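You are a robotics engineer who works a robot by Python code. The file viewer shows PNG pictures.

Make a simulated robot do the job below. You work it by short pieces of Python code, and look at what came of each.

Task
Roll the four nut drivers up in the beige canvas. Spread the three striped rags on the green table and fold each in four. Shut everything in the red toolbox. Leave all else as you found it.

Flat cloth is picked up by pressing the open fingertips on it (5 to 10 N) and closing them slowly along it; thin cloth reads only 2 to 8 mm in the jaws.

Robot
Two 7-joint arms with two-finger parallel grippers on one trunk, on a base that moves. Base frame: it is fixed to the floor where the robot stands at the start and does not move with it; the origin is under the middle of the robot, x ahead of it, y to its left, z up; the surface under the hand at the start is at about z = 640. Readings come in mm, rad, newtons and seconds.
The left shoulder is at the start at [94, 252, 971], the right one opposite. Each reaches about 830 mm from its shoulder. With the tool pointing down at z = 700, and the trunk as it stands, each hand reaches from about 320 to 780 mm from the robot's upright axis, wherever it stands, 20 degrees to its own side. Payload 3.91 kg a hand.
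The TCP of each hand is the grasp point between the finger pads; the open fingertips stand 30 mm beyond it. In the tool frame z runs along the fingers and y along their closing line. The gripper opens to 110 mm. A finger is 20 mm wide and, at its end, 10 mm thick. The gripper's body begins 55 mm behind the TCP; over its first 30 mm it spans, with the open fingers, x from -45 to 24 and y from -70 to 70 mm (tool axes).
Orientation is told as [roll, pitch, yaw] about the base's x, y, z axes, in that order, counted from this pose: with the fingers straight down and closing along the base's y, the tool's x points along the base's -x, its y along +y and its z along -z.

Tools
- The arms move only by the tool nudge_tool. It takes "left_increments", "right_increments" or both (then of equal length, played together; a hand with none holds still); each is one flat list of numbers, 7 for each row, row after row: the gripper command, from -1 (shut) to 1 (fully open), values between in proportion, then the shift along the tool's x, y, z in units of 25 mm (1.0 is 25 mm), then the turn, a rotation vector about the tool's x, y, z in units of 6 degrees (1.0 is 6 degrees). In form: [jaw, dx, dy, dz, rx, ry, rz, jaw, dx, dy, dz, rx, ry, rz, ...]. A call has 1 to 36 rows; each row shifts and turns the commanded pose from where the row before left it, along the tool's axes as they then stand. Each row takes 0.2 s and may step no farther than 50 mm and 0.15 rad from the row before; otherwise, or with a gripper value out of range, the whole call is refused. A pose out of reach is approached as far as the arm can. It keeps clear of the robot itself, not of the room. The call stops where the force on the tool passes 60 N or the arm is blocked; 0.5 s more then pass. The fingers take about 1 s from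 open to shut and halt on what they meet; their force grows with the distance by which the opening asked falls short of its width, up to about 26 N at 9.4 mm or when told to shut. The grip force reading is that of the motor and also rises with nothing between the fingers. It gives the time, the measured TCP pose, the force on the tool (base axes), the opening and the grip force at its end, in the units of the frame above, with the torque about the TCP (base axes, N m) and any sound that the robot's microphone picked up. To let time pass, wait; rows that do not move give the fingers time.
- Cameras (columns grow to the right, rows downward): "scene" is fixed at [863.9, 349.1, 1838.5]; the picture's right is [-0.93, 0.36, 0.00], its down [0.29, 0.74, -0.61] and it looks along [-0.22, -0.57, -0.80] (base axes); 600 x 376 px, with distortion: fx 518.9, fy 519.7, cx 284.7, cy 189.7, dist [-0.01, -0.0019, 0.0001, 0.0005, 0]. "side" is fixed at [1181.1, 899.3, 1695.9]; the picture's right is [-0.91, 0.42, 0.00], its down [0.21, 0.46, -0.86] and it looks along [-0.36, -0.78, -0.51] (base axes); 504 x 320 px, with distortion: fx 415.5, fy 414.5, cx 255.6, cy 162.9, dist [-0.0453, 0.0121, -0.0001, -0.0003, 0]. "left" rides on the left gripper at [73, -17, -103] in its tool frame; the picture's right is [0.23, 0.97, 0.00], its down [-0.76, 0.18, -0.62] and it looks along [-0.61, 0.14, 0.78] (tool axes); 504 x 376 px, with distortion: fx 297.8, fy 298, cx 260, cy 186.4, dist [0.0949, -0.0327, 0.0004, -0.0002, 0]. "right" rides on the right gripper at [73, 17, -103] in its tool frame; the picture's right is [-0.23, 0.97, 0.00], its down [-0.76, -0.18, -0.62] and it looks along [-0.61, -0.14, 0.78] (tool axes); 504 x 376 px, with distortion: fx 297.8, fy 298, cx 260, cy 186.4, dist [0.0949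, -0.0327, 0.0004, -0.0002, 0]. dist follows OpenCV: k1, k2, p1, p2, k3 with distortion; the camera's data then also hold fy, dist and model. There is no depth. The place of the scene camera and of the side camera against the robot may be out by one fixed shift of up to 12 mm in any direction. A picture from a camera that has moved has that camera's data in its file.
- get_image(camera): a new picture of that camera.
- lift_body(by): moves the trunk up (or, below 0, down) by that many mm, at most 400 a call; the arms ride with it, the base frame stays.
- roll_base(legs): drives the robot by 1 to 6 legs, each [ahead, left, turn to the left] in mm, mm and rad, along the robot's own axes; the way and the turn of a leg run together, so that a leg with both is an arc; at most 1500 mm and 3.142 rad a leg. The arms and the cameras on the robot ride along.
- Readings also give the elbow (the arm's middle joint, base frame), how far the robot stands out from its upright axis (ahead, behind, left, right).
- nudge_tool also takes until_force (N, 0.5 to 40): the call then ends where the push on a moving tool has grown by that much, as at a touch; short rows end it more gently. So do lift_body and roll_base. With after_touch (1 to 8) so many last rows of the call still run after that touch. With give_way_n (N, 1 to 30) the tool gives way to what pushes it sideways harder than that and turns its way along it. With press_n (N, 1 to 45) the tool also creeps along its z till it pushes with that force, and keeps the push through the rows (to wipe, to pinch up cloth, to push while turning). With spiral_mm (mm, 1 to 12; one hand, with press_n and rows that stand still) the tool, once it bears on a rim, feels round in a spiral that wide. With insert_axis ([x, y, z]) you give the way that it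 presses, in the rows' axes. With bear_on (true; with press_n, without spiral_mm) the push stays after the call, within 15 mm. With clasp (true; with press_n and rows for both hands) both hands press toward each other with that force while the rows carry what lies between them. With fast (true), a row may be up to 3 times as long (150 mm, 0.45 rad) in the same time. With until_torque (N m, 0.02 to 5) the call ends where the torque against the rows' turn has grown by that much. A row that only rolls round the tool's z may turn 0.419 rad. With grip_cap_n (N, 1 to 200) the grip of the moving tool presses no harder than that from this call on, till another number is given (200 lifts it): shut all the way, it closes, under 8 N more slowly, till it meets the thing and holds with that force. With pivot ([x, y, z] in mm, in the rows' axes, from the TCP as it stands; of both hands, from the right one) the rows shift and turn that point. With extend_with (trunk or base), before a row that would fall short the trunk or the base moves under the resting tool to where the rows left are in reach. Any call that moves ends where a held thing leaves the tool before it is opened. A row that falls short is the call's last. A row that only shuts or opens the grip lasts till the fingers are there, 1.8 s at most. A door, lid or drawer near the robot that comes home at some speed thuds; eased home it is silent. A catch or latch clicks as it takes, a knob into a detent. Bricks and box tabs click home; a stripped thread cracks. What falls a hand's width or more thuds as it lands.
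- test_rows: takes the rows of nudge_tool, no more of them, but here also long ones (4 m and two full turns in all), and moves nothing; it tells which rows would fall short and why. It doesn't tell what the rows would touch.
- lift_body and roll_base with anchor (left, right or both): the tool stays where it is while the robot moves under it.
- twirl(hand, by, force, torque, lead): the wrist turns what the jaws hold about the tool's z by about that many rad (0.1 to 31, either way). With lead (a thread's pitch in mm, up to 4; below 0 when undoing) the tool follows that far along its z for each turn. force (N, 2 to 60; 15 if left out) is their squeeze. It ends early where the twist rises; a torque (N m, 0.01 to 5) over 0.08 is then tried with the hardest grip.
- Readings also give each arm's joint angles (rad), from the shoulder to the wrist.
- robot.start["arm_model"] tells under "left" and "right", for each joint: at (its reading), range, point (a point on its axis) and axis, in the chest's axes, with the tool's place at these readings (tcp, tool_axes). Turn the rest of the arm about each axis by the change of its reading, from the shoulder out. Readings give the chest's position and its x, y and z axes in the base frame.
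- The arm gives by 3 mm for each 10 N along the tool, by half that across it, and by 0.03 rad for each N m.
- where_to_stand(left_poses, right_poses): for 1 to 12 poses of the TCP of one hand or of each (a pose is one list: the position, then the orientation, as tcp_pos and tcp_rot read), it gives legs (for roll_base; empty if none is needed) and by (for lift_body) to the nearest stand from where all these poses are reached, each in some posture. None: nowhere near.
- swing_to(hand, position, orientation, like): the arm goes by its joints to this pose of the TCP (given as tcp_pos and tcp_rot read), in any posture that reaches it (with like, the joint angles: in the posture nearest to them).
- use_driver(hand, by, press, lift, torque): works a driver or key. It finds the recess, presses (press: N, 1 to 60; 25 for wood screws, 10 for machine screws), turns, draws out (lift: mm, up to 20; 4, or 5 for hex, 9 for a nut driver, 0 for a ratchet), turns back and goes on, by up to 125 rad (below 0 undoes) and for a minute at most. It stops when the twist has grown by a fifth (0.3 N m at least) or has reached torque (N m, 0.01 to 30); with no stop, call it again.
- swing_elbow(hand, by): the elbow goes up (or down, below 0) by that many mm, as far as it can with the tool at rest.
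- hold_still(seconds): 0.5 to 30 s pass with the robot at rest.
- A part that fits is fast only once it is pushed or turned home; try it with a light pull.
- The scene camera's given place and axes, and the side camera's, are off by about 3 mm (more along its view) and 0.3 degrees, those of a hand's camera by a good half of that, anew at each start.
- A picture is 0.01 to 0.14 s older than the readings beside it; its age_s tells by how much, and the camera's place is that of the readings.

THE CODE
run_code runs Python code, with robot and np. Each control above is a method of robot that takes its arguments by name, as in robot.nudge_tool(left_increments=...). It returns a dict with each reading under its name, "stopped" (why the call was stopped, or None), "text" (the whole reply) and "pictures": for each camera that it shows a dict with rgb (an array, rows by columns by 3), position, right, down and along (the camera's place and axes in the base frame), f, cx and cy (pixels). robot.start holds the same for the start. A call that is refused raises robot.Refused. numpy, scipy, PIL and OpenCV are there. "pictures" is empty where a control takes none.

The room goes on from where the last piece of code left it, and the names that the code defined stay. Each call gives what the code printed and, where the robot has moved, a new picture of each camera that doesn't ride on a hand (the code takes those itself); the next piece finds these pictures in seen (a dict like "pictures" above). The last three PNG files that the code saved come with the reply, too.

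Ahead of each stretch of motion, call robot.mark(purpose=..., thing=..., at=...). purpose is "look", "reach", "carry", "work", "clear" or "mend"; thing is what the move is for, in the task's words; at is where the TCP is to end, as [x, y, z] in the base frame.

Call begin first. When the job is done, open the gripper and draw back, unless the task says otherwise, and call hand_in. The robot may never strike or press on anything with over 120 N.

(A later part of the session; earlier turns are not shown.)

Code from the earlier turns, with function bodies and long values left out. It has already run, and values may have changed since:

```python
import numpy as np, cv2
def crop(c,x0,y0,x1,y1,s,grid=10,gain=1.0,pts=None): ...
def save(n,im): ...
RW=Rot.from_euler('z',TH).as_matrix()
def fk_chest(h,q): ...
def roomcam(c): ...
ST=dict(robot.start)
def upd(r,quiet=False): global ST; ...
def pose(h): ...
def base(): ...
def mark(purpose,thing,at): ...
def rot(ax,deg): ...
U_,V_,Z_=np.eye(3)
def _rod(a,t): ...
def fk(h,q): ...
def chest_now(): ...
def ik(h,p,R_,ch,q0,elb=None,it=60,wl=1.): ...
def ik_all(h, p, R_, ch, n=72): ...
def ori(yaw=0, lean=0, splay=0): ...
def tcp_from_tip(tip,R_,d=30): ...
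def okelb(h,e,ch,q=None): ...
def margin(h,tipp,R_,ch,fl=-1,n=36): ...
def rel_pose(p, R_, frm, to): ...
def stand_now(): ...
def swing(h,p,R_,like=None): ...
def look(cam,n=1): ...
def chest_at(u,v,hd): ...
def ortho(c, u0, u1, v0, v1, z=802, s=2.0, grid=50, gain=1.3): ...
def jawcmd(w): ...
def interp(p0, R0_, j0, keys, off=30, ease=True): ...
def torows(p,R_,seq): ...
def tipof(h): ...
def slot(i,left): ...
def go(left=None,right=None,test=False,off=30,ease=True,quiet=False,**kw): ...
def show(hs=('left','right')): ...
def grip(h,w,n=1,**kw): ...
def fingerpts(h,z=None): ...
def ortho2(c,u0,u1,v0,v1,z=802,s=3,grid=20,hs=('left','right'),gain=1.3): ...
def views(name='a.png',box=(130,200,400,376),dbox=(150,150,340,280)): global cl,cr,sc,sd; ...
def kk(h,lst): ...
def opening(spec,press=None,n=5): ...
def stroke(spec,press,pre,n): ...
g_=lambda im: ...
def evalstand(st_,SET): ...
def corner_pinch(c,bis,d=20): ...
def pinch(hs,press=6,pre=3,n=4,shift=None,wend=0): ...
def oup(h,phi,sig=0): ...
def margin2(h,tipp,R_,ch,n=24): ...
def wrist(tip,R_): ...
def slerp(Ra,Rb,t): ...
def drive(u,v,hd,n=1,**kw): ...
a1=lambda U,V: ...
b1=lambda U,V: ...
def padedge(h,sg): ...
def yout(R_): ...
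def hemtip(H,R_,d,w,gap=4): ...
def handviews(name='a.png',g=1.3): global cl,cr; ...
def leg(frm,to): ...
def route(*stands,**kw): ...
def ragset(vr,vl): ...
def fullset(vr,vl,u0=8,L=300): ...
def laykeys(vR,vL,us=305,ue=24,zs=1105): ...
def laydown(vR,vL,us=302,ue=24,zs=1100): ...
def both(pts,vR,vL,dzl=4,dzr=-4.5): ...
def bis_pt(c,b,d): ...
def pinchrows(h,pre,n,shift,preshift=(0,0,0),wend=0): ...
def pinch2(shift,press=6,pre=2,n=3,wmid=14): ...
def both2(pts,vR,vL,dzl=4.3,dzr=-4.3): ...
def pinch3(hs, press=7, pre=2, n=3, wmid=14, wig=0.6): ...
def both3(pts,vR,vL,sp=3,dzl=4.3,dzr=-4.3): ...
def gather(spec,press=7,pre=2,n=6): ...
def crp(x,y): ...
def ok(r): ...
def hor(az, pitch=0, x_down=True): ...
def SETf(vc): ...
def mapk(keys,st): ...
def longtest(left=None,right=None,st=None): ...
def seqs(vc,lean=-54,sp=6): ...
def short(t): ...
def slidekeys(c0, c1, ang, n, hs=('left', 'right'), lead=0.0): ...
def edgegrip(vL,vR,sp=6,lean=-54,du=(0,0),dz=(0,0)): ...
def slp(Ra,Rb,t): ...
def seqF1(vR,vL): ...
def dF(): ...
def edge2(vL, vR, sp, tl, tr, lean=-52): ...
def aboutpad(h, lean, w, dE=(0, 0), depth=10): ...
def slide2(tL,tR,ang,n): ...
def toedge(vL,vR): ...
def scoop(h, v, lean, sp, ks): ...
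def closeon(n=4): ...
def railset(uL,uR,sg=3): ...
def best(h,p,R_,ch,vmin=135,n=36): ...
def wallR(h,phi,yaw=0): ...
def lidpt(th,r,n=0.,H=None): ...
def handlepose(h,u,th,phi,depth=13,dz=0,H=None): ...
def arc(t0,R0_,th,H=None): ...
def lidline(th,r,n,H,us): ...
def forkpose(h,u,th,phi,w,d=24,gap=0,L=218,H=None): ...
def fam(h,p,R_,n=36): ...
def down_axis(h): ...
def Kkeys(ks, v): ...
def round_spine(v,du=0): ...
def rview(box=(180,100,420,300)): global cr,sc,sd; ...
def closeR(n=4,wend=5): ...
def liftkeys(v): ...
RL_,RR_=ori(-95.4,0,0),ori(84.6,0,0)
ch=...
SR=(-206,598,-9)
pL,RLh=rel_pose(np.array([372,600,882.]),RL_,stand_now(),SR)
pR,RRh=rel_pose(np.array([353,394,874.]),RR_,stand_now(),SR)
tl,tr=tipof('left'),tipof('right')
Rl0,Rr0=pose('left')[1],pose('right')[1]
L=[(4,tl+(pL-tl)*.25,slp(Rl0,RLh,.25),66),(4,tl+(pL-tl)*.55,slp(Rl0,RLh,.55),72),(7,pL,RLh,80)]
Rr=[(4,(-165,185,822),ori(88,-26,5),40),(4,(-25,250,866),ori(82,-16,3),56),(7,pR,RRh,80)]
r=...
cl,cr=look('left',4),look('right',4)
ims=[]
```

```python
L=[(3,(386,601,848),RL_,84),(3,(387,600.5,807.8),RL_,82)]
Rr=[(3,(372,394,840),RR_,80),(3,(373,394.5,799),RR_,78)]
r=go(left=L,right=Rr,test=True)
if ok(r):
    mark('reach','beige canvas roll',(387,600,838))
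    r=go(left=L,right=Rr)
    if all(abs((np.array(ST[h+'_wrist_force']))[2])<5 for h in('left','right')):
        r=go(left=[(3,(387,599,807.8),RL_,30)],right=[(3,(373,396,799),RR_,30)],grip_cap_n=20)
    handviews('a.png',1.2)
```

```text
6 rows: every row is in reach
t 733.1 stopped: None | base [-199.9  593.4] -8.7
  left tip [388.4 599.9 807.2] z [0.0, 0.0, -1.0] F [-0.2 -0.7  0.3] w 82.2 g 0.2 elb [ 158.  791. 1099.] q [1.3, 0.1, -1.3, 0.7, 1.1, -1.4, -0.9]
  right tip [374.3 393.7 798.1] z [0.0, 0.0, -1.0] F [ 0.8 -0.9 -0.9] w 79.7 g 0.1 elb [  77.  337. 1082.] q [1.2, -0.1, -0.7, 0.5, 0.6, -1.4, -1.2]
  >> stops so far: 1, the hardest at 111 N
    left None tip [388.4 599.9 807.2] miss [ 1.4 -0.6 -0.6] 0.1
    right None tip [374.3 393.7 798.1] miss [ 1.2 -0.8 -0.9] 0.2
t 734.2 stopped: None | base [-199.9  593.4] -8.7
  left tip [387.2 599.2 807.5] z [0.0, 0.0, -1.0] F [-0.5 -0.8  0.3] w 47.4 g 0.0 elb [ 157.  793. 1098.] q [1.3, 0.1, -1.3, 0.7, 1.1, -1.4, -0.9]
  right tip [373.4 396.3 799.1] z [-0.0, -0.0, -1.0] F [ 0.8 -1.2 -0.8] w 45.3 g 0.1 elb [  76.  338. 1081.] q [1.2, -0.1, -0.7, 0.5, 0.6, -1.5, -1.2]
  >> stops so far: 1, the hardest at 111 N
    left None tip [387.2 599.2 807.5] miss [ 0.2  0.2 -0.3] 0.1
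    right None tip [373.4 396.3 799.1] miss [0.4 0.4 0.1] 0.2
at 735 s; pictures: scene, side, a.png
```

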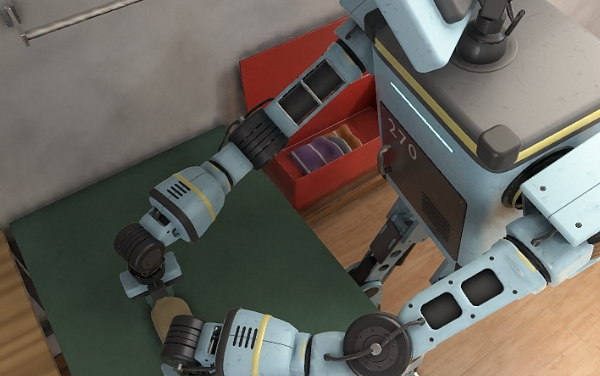

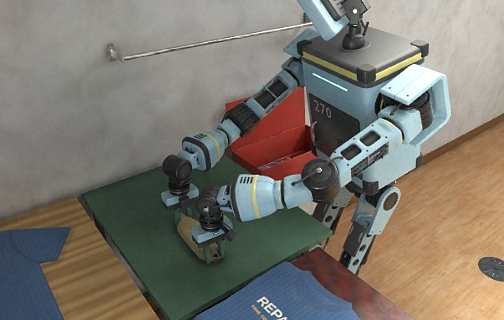

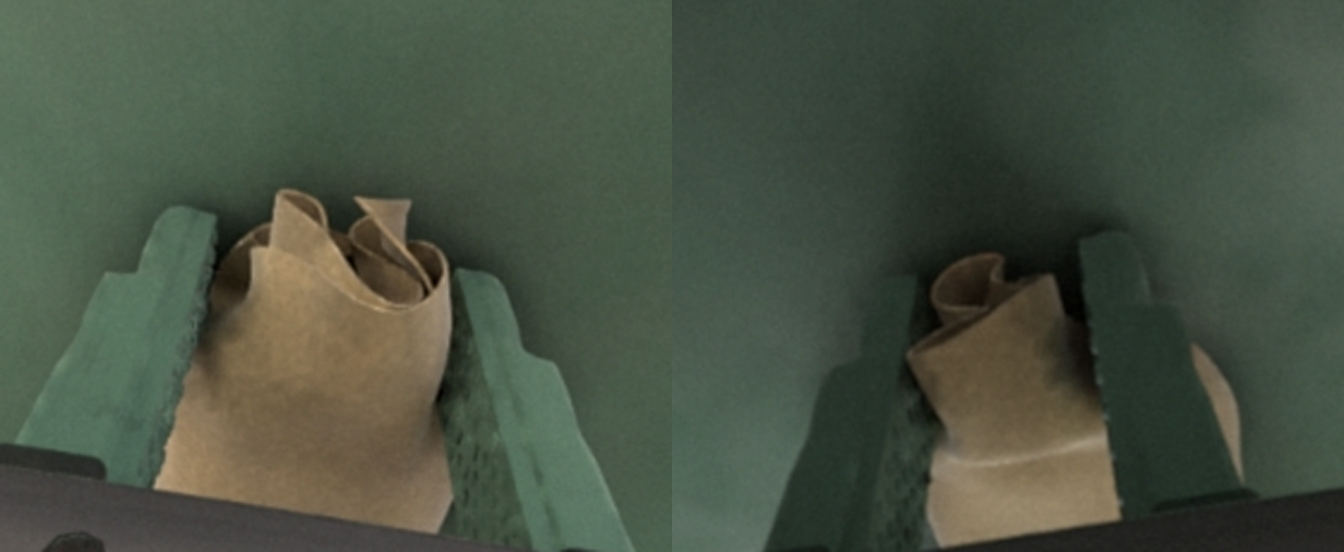

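```python
r=go(left=[(4,(387,597.5,807.8),RL_,12),(3,None,None,0)],right=[(4,(373,397.5,799),RR_,12),(3,None,None,0)],grip_cap_n=22)
handviews('a.png',1.2)
```

```text
t 738.0 stopped: None | base [-199.9  593.4] -8.7
  left tip [387.1 597.9 808.3] z [0.0, 0.0, -1.0] F [0.2 0.9 2.6] w 8.6 g 21.7 elb [ 157.  790. 1099.] q [1.3, 0.1, -1.3, 0.7, 1.1, -1.4, -0.9]
  right tip [372.5 396.9 799.6] z [-0.0, 0.0, -1.0] F [ 0.9 -2.7 -0.4] w 4.2 g 26.1 elb [  76.  338. 1080.] q [1.2, -0.1, -0.7, 0.5, 0.6, -1.5, -1.2]
  >> stops so far: 1, the hardest at 111 N
    left None tip [387.1 597.9 808.3] miss [0.1 0.4 0.5] 0.3
    right None tip [372.5 396.9 799.6] miss [-0.4 -0.7  0.6] 0.2
at 738 s; pictures: scene, side, a.png
```

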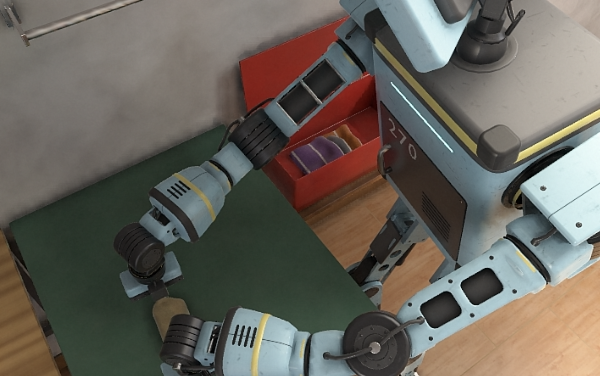

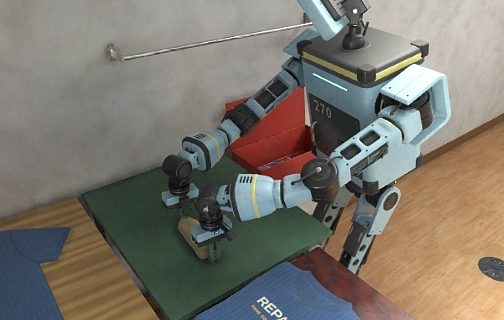

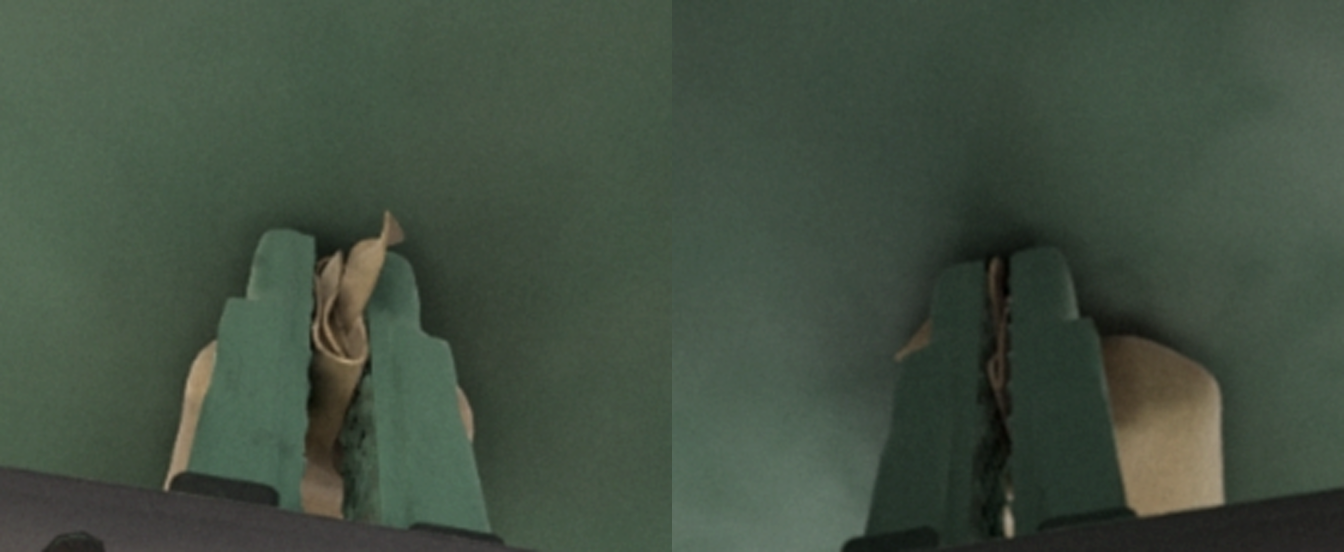

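```python
FL0,FR0=np.array([-0.2,-0.7,0.3]),np.array([0.8,-0.9,-0.9])
tl,tr=tipof('left'),tipof('right')
mark('carry','beige canvas roll',tl+[-12,0,85])
r=go(left=[(2,tl+[-1,-.5,16],None,None),(3,tl+[-12,-1,55],None,None)],right=[(2,tr+[-1,.5,16],None,None),(3,tr+[-12,1,55],None,None)])
print(np.array(ST['left_wrist_force'])@RW-FL0,np.array(ST['right_wrist_force'])@RW-FR0)
views('b.png',box=(100,200,280,376),dbox=(150,170,270,280))
```

```text
t 740.1 stopped: None | base [-199.9  593.4] -8.7
  left tip [374.4 596.6 862.8] z [0.0, 0.0, -1.0] F [-0.3  0.8 -0.7] w 7.7 g 21.0 elb [ 166.  822. 1111.] q [1.4, 0.2, -1.3, 1.0, 1.1, -1.5, -0.8]
  right tip [360.5 398.2 854.1] z [-0.0, 0.0, -1.0] F [ 0.8 -2.3 -2. ] w 3.8 g 25.8 elb [  65.  308. 1065.] q [1.2, 0.0, -0.7, 0.9, 0.6, -1.7, -1.1]
  >> stops so far: 1, the hardest at 111 N
    left None tip [374.4 596.6 862.8] miss [-0.7 -0.4 -0.5] 0.2
    right None tip [360.5 398.2 854.1] miss [-0.   0.2 -0.5] 0.2
[-0.1  1.5 -1. ] [-0.  -1.4 -1.1]
at 740 s; pictures: scene, side, b.png
```

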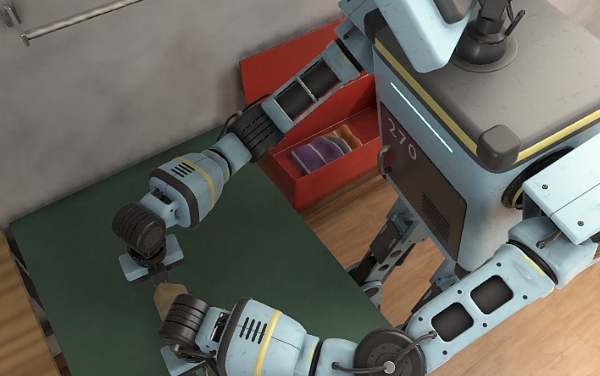

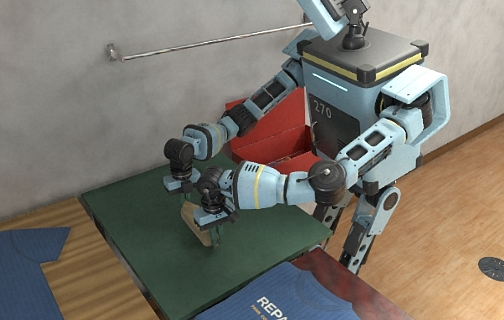

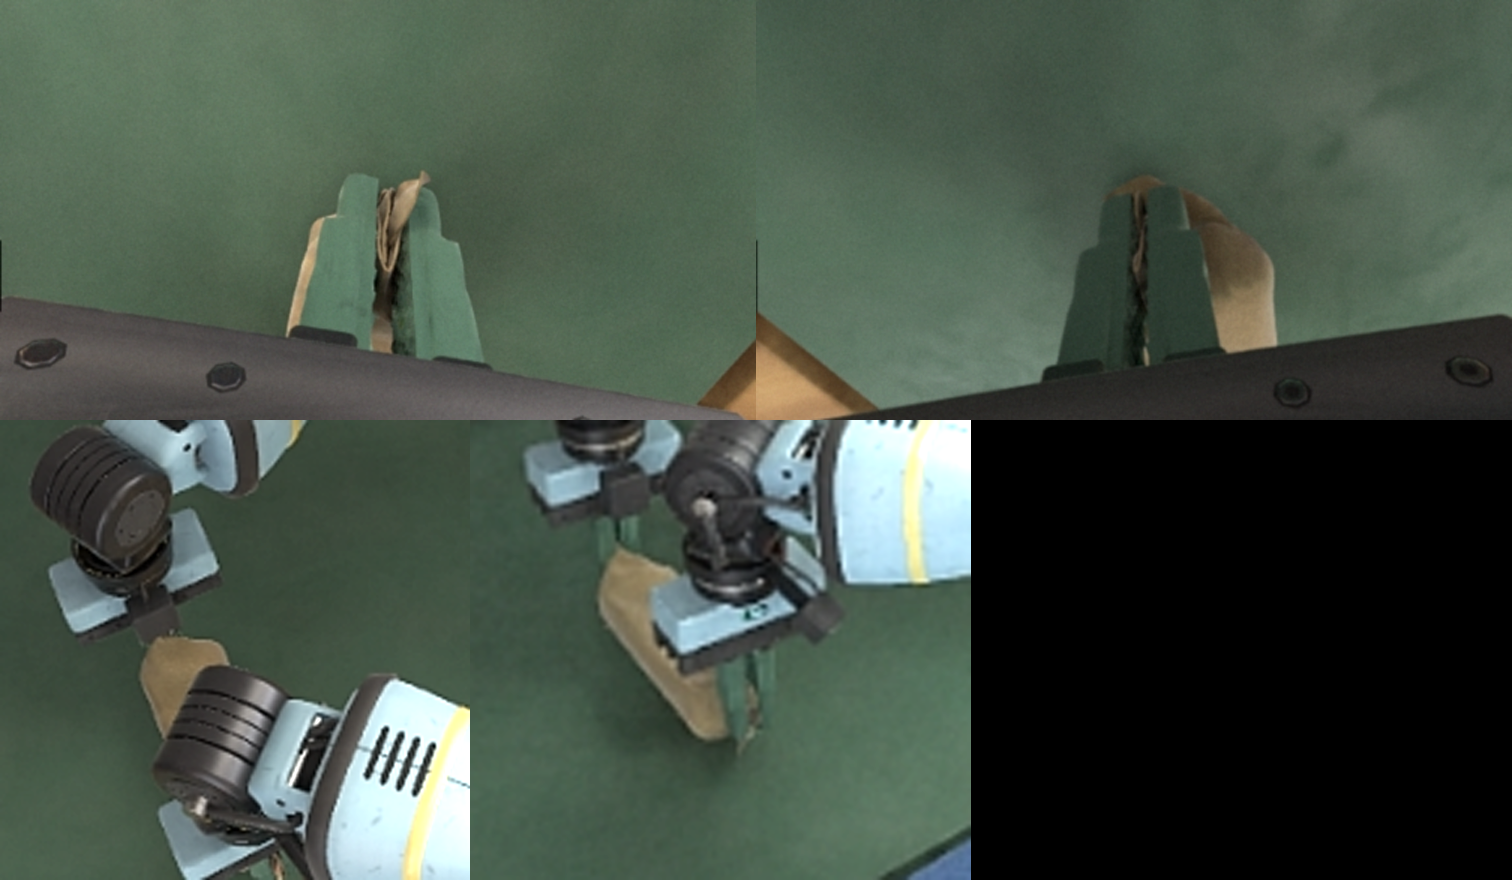

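```python
sd=look('side',8); sc=look('scene',8)
save('a.png',np.hstack([crop(sd,170,185,240,260,12,grid=10,gain=1.5),crop(sc,130,250,220,350,9,grid=10,gain=1.5)]))
SB=(-290,668,-90)
tl,tr=tipof('left'),tipof('right'); Rl0,Rr0=pose('left')[1],pose('right')[1]
d=(tl-tr)[:2]; ang=np.degrees(np.arctan2(d[1],d[0])); sp_=np.linalg.norm(d); print(ang,sp_)
cB=np.array([-268.,187,0])
c1,_=rel_pose(cB,np.eye(3),stand_now(),SB); turn=(stand_now()[2]-SB[2])-ang; print(c1,turn)
c0=(tl+tr)/2
def rigid(c1,turn,dz,n,grow=0):
    tl,tr=tipof('left'),tipof('right'); c0=(tl+tr)/2; Rl0,Rr0=pose('left')[1],pose('right')[1]; L=[];Rr=[]
    e=(tl-tr)*[1,1,0]; e/=np.linalg.norm(e)
    for i in range(1,n+1):
        s=i/n; s=3*s*s-2*s**3; Rz=rot(Z_,turn*s); c=c0+(np.array([c1[0],c1[1],c0[2]+dz])-c0)*s
        L.append((1,c+Rz@(tl-c0+e*grow*s/2),Rz@Rl0,None)); Rr.append((1,c+Rz@(tr-c0-e*grow*s/2),Rz@Rr0,None))
    return L,Rr
L,Rr=rigid(c1,turn,16,8,1)
r=go(left=L,right=Rr,ease=False,test=True)
print(short(longtest(left=[(1,(-168,187,878),ori(-181,0,0),0),(1,(-168,168,680),ori(-181,0,0),0)],right=[(1,(-368,187,870),ori(-1,0,0),0),(1,(-368,168,672),ori(-1,0,0),0)],st=SB)))
```

```text
85.9823356015823 198.89667407430957
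[278.9 542.2   0. ] -4.699743697127303
8 rows: every row is in reach
every row is in reach
at 740 s; pictures: scene, side, a.png
```

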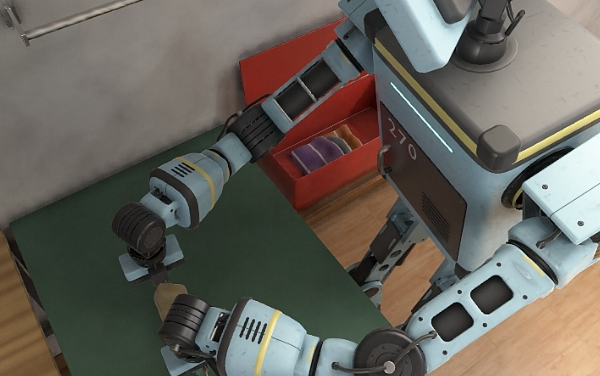

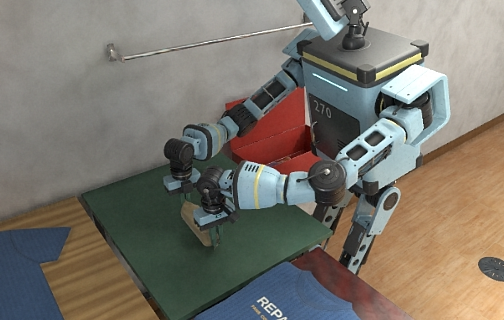

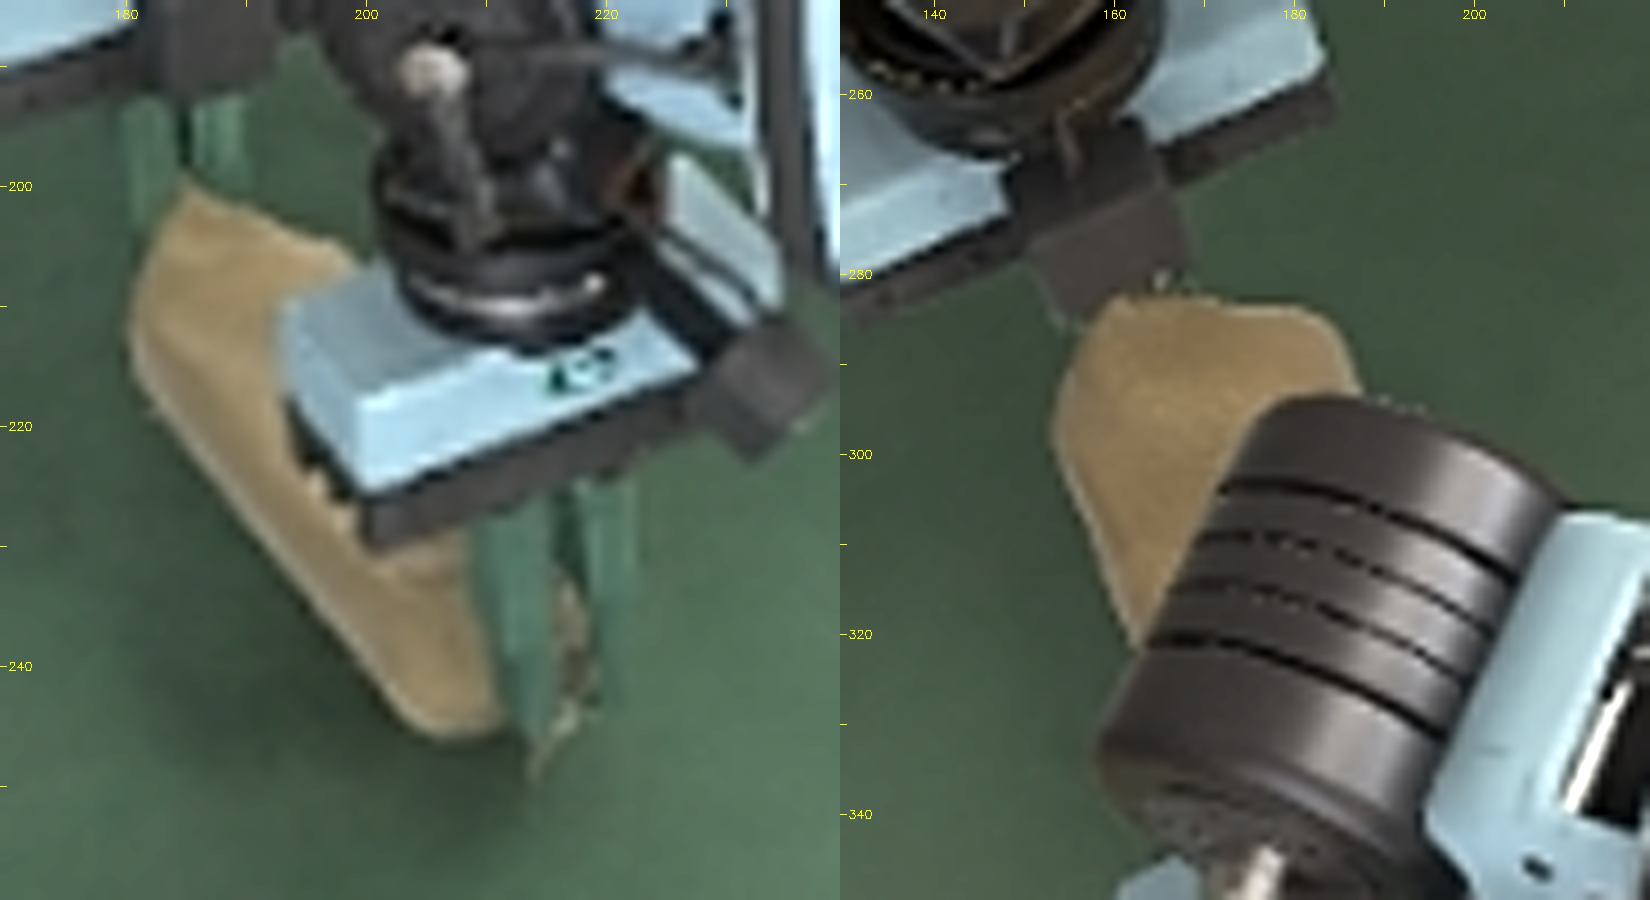

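```python
mark('carry','beige canvas roll',(-168,187,908))
r=go(left=L,right=Rr,ease=False)
print(np.array(ST['left_wrist_force'])@RW-FL0,np.array(ST['right_wrist_force'])@RW-FR0)
if not r['stopped'] and ST['left_grip_width']>2 and ST['right_grip_width']>2:
    r=route((-268,625,-28),SB)
    views('b.png',box=(220,30,440,230),dbox=(205,70,355,210))
```

```text
t 742.8 stopped: None | base [-199.9  593.4] -8.7
  left tip [294.2 641.4 878.5] z [-0.0, 0.0, -1.0] F [-0.1  0.  -1. ] w 7.5 g 20.3 elb [ 152.  915. 1098.] q [1.3, 0.4, -1.3, 1.5, 1.1, -1.6, -0.6]
  right tip [263.7 444.2 870.8] z [-0.0, 0.01, -1.0] F [ 0.7 -1.8 -1.8] w 3.8 g 25.5 elb [  15.  280. 1007.] q [1.0, 0.1, -0.8, 1.5, 0.6, -1.9, -0.8]
  >> stops so far: 1, the hardest at 111 N
    left None tip [294.2 641.4 878.5] miss [ 0.3  0.5 -0.3] 0.3
    right None tip [263.7 444.2 870.8] miss [-0.1  0.7  0.7] 0.2
[ 0.1  0.7 -1.3] [-0.1 -0.9 -0.9]
t 776.5 stopped: None | base [-288.9  672.6] -90.7
  left tip [-178.2  187.2  878.2] z [0.0, 0.0, -1.0] F [ 0.4  0.2 -1. ] w 4.5 g 25.8 elb [  72.  366. 1098.] q [1.3, 0.4, -1.3, 1.5, 1.1, -1.6, -0.6]
  right tip [-378.1  189.7  870.5] z [0.0, 0.0, -1.0] F [-2.  -1.  -1.8] w 3.5 g 24.8 elb [-574.  412. 1007.] q [1.0, 0.1, -0.8, 1.5, 0.6, -1.9, -0.8]
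  >> stops so far: 1, the hardest at 111 N
at 777 s; pictures: scene, side, b.png
```

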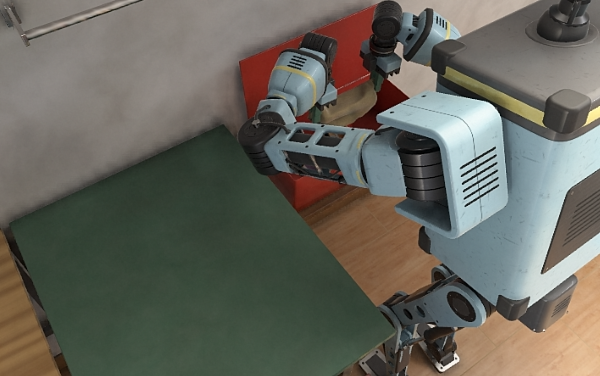

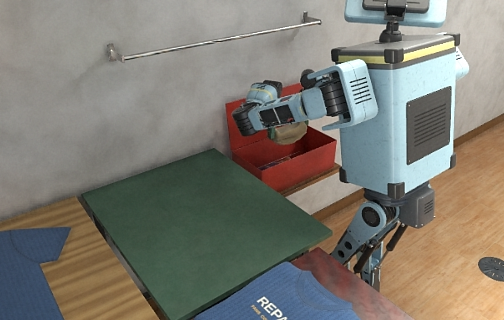

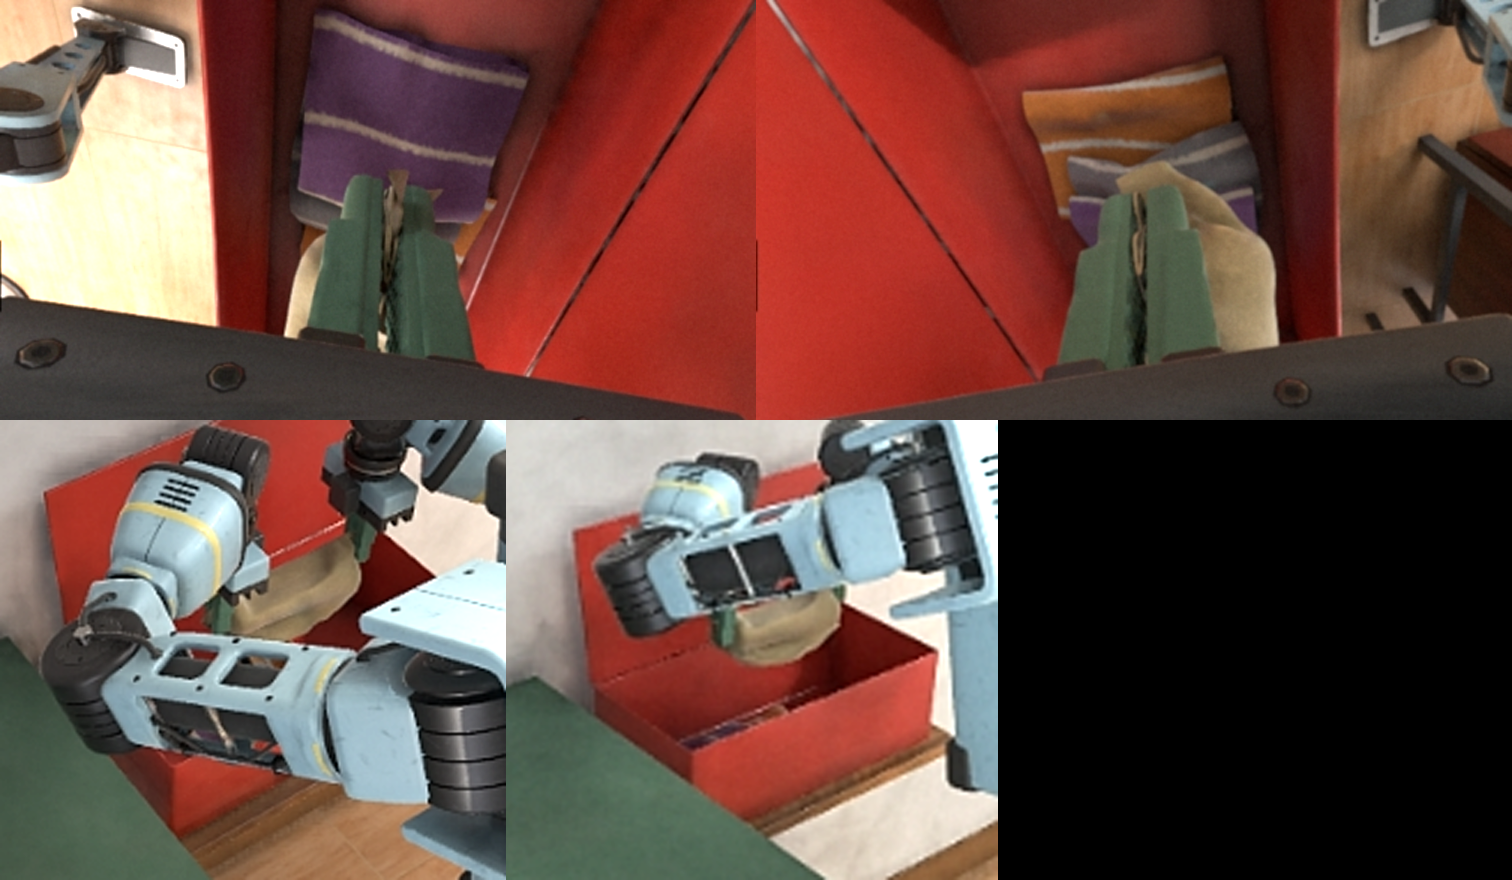

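```python
sd=look('side',8); sc=look('scene',8); cl,cr=look('left',3),look('right',3)
tl,tr=tipof('left'),tipof('right')
pts=np.array([tl+(tr-tl)*s+[-3,-2,dz] for s in(0,.25,.5,.75,1) for dz in(0,-25,-50)])
save('a.png',np.hstack([crop(sd,255,105,325,165,14,grid=10,gain=1.6,pts=pts),crop(sc,305,65,400,149,10,grid=10,gain=1.6,pts=pts)]))
save('b.png',np.hstack([crop(cl,160,0,380,240,4,grid=10,gain=1.5),crop(cr,160,0,380,240,4,grid=10,gain=1.5)]))
```

```text
at 777 s; pictures: a.png, b.png
```

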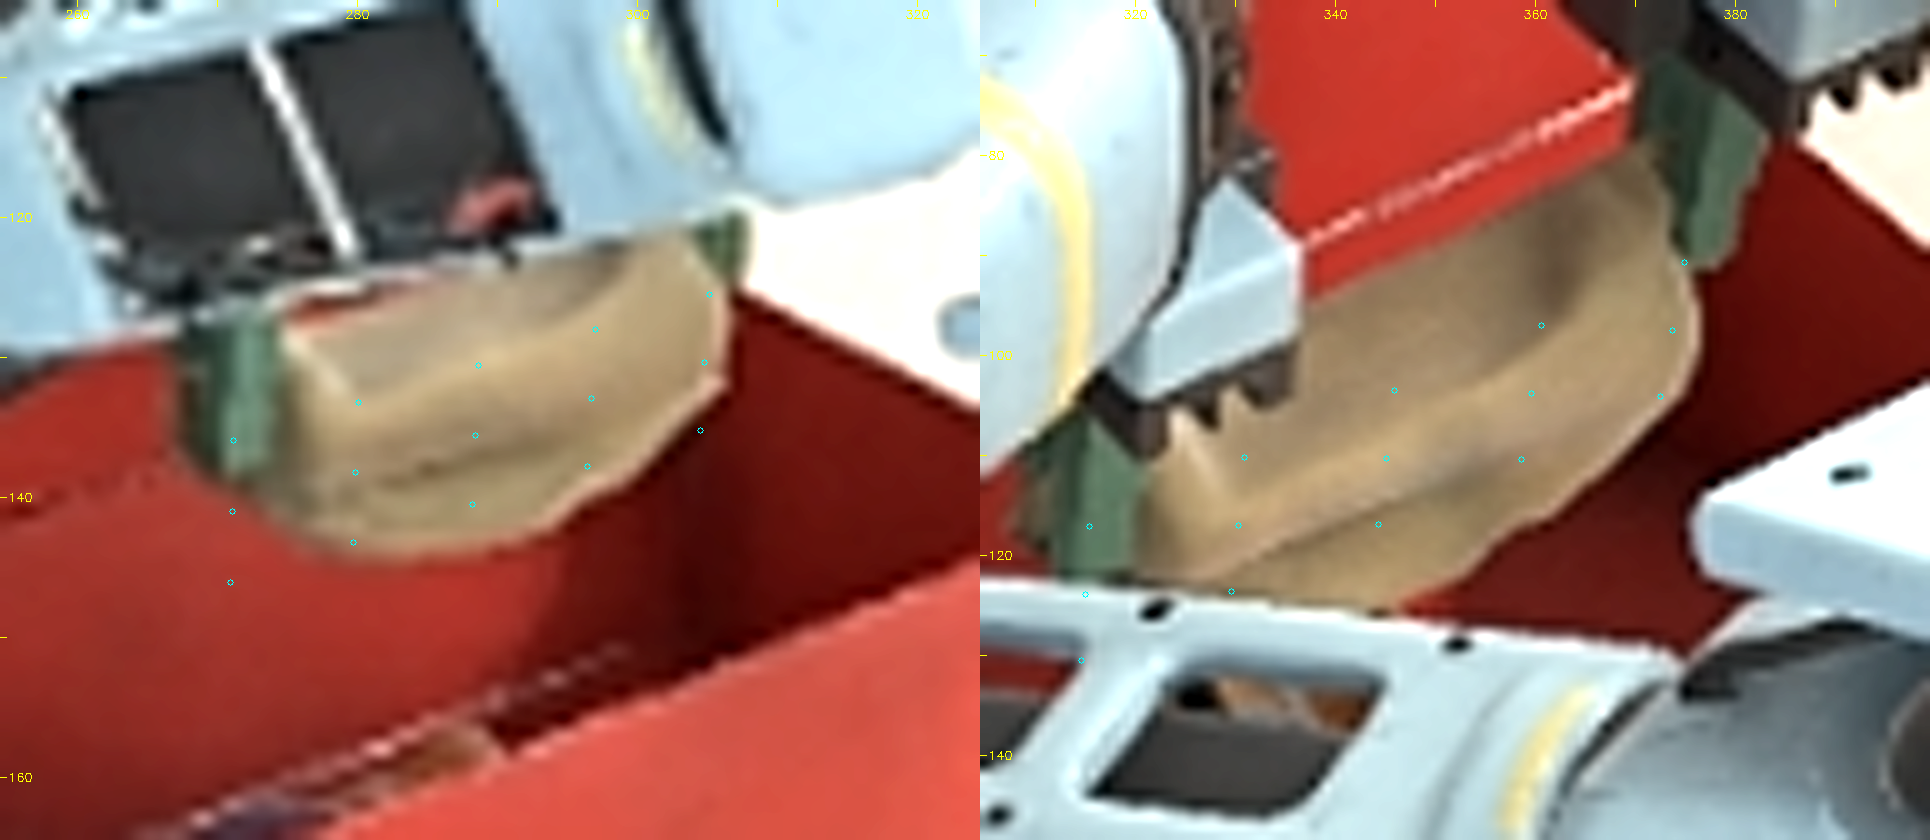

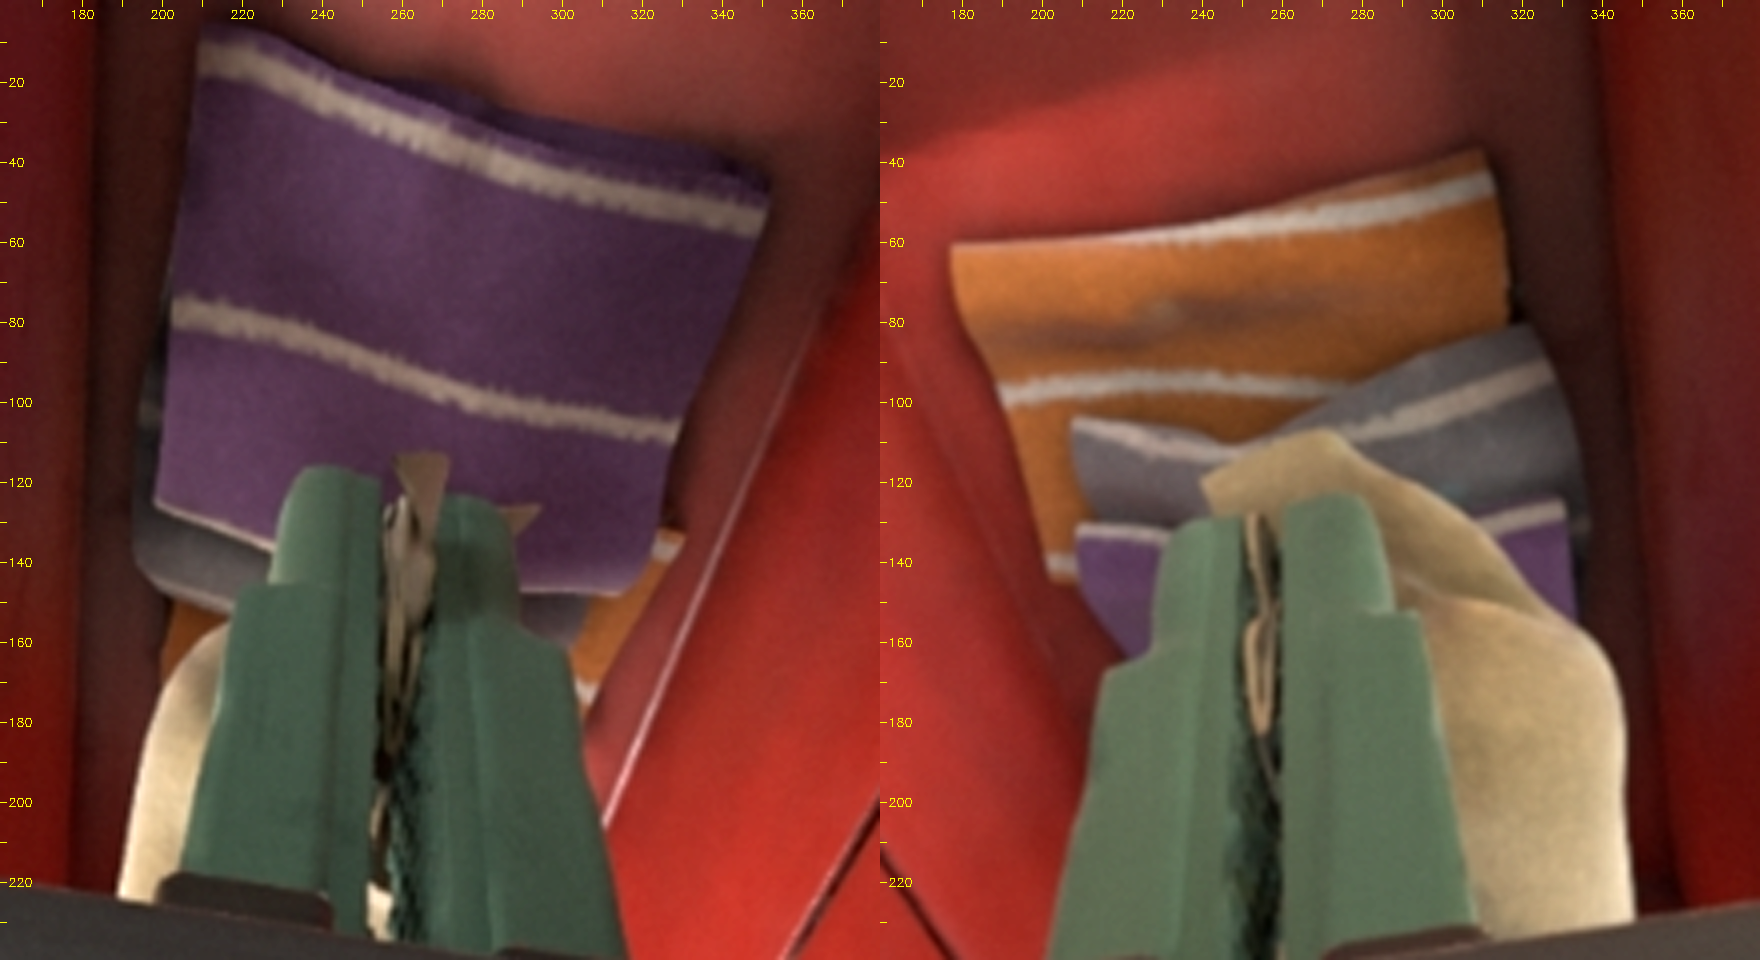

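```python
FLa,FRa=np.array(ST['left_wrist_force'])@RW,np.array(ST['right_wrist_force'])@RW
tl,tr=tipof('left'),tipof('right')
ks=[(3,4,-20,-55),(4,8,-37,-128),(3,8,-24,-165),(2,8,-14,-183)]
L=[(n,tl+[du,dv,dz],None,None) for n,du,dv,dz in ks]; Rr=[(n,tr+[du,dv,dz],None,None) for n,du,dv,dz in ks]
r=go(left=L,right=Rr,test=True)
if ok(r):
    mark('carry','beige canvas roll',L[-1][1]+[0,0,30])
    r=go(left=L,right=Rr)
    print(np.array(ST['left_wrist_force'])@RW-FLa,np.array(ST['right_wrist_force'])@RW-FRa)
    views('b.png',box=(220,30,440,230),dbox=(205,70,355,210))
```

```text
12 rows: every row is in reach
t 780.1 stopped: None | base [-288.9  672.6] -90.7
  left tip [-170.4  173.6  694.7] z [0.0, 0.0, -1.0] F [ 0.   0.2 -0.7] w 4.5 g 26.0 elb [  14.  390. 1031.] q [1.1, 0.3, -1.4, 1.0, 1.0, -1.2, -0.8]
  right tip [-370.3  174.   687.6] z [0.0, 0.0, -1.0] F [-1.8 -1.  -1.7] w 3.5 g 25.1 elb [-526.  426.  993.] q [0.9, 0.0, -0.8, 0.9, 0.5, -1.4, -0.9]
  >> stops so far: 1, the hardest at 111 N
    left None tip [-170.4  173.6  694.7] miss [-0.2  0.4 -0.5] 0.0
    right None tip [-370.3  174.   687.6] miss [-0.1 -1.7  0.1] 0.3
[-0.3 -0.   0.3] [ 0.2 -0.   0.1]
at 780 s; pictures: scene, side, b.png
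```

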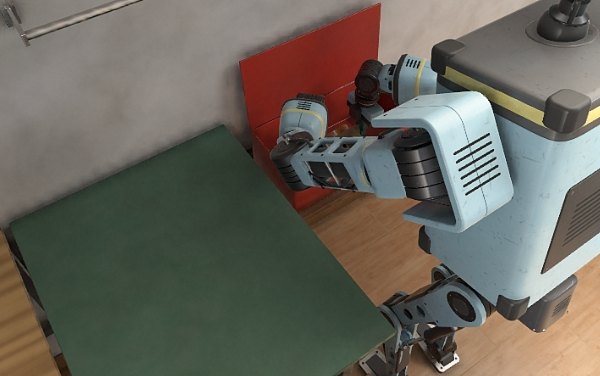

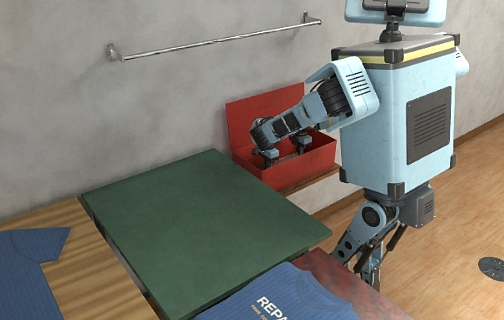

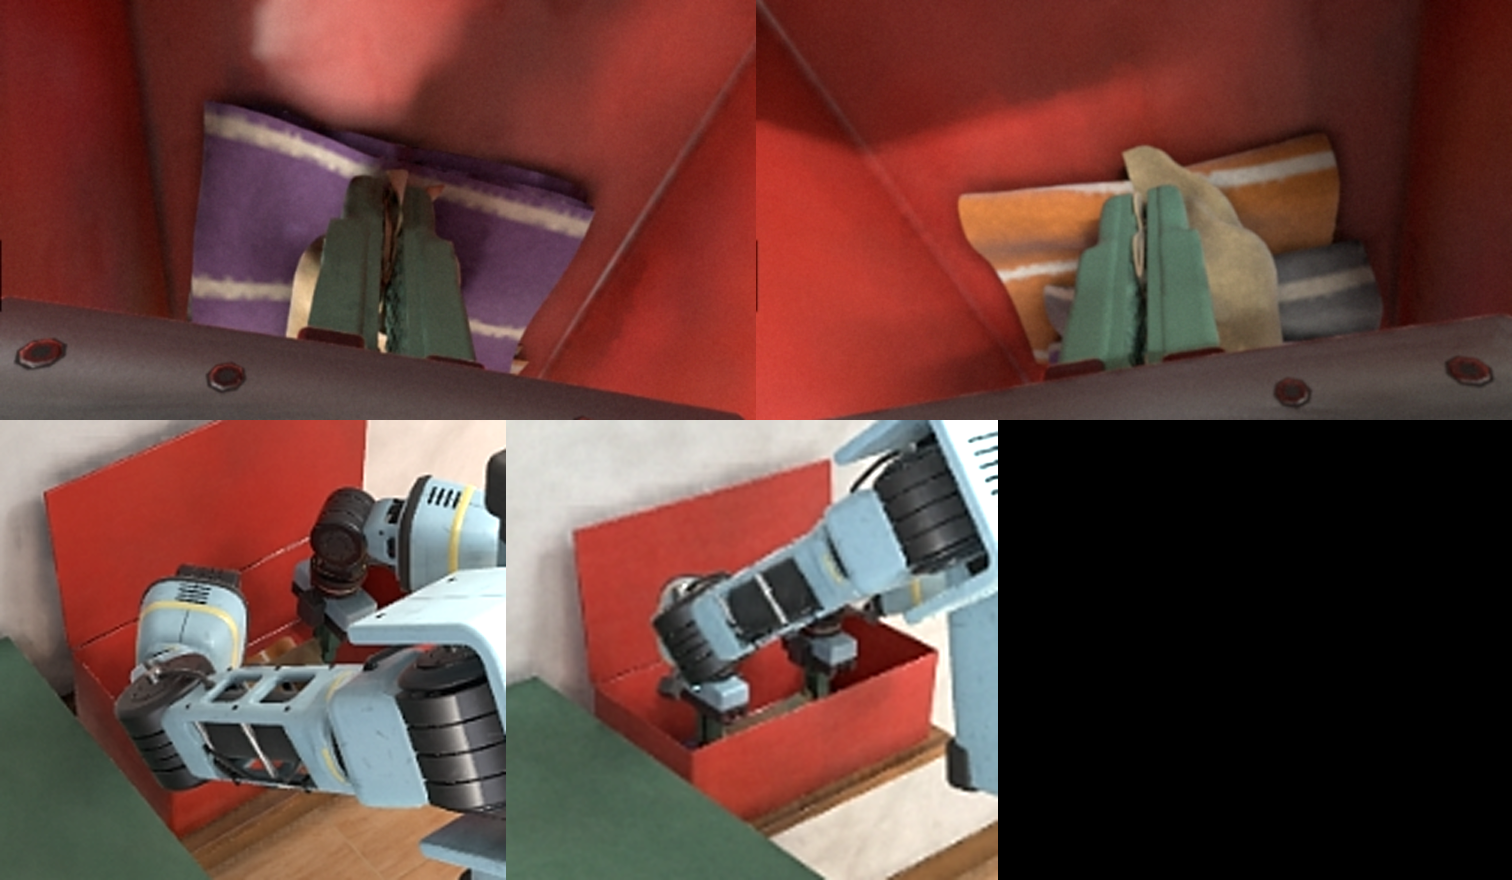

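```python
tl,tr=tipof('left'),tipof('right')
r=go(left=[(4,tl+[0,1,-20],None,None)],right=[(4,tr+[0,2,-20],None,None)],until_force=1.6,ease=False)
print(np.array(ST['left_wrist_force'])@RW-FLa,np.array(ST['right_wrist_force'])@RW-FRa)
handviews('a.png',1.4)
```

```text
t 781.8 stopped: stopped in row 4 (left hand): the force on the tool changed by as much as was asked; the commanded pose now lies on the row's line, as far along as the tool got | base [-288.9  672.6] -90.7
  left tip [-170.1  174.3  675.7] z [0.0, 0.0, -1.0] F [ 0.7 -0.4  0. ] w 4.5 g 25.8 elb [   3.  394. 1025.] q [1.1, 0.2, -1.4, 0.9, 1.0, -1.2, -0.8]
  right tip [-370.2  176.7  668.5] z [0.0, 0.0, -1.0] F [-1.1 -0.3 -0.2] w 3.5 g 25.0 elb [-518.  427.  993.] q [0.9, -0.0, -0.9, 0.8, 0.5, -1.3, -0.9]
  >> stops so far: 1, the hardest at 111 N | stopped in row 4 (left hand): the force on the tool changed by as much as was asked; the commanded pose now lies on the row's line, as far along as the tool got
    left stopped in row 4 (left hand): the force on the tool changed by as much as was asked; the commanded pose now lies on the row's line, as far along as the tool got tip [-170.1  174.3  675.7] miss [ 0.4 -0.4  1. ] 0.0
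    right stopped in row 4 (left hand): the force on the tool changed by as much as was asked; the commanded pose now lies on the row's line, as far along as the tool got tip [-370.2  176.7  668.5] miss [0.1 0.7 0.9] 0.1
[ 0.4 -0.6  1. ] [0.9 0.7 1.6]
at 782 s; pictures: scene, side, a.png
```

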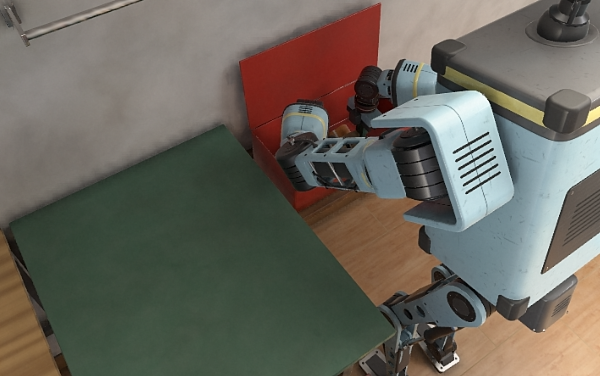

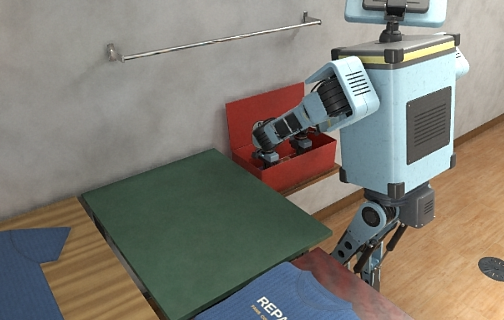

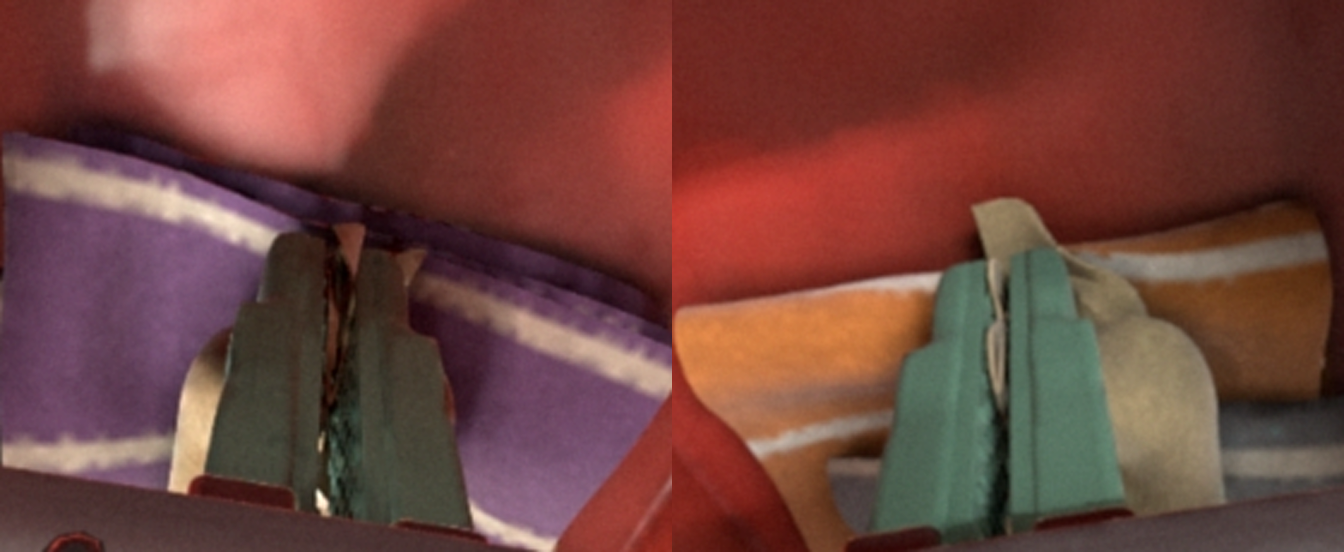

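```python
tl,tr=tipof('left'),tipof('right')
L=[(3,tl+[2,0,2],None,40),(2,tl+[5,0,30],None,52),(4,tl+[6,0,140],None,50)]
Rr=[(3,tr+[-2,0,3],None,40),(2,tr+[-6,0,30],None,52),(4,tr+[-12,0,140],None,50)]
r=go(left=L,right=Rr,test=True)
if ok(r):
    mark('clear','beige canvas roll',L[-1][1]+[0,0,30])
    r=go(left=L,right=Rr,grip_cap_n=200)
    views('b.png',box=(220,30,440,230),dbox=(205,70,355,210))
    save('a.png',np.hstack([crop(cl,150,20,370,240,4,grid=0,gain=1.5),crop(cr,150,20,370,240,4,grid=0,gain=1.5)]))
```

```text
9 rows: every row is in reach
t 789.5 stopped: None | base [-288.9  672.6] -90.7
  left tip [-164.3  173.4  815.7] z [0.0, 0.0, -1.0] F [ 0.2 -0.1  0.1] w 51.8 g 0.0 elb [  63.  378. 1069.] q [1.2, 0.4, -1.3, 1.4, 1.0, -1.5, -0.7]
  right tip [-382.5  176.4  808.4] z [0.0, 0.0, -1.0] F [-0.2  0.  -0.2] w 52.0 g 0.1 elb [-570.  420.  999.] q [0.9, 0.1, -0.8, 1.3, 0.6, -1.7, -0.8]
  >> stops so far: 1, the hardest at 111 N
    left None tip [-164.3  173.4  815.7] miss [-0.3 -0.9  0. ] 0.0
    right None tip [-382.5  176.4  808.4] miss [-0.4 -0.3 -0.1] 0.4
at 790 s; pictures: scene, side, b.png, a.png
```

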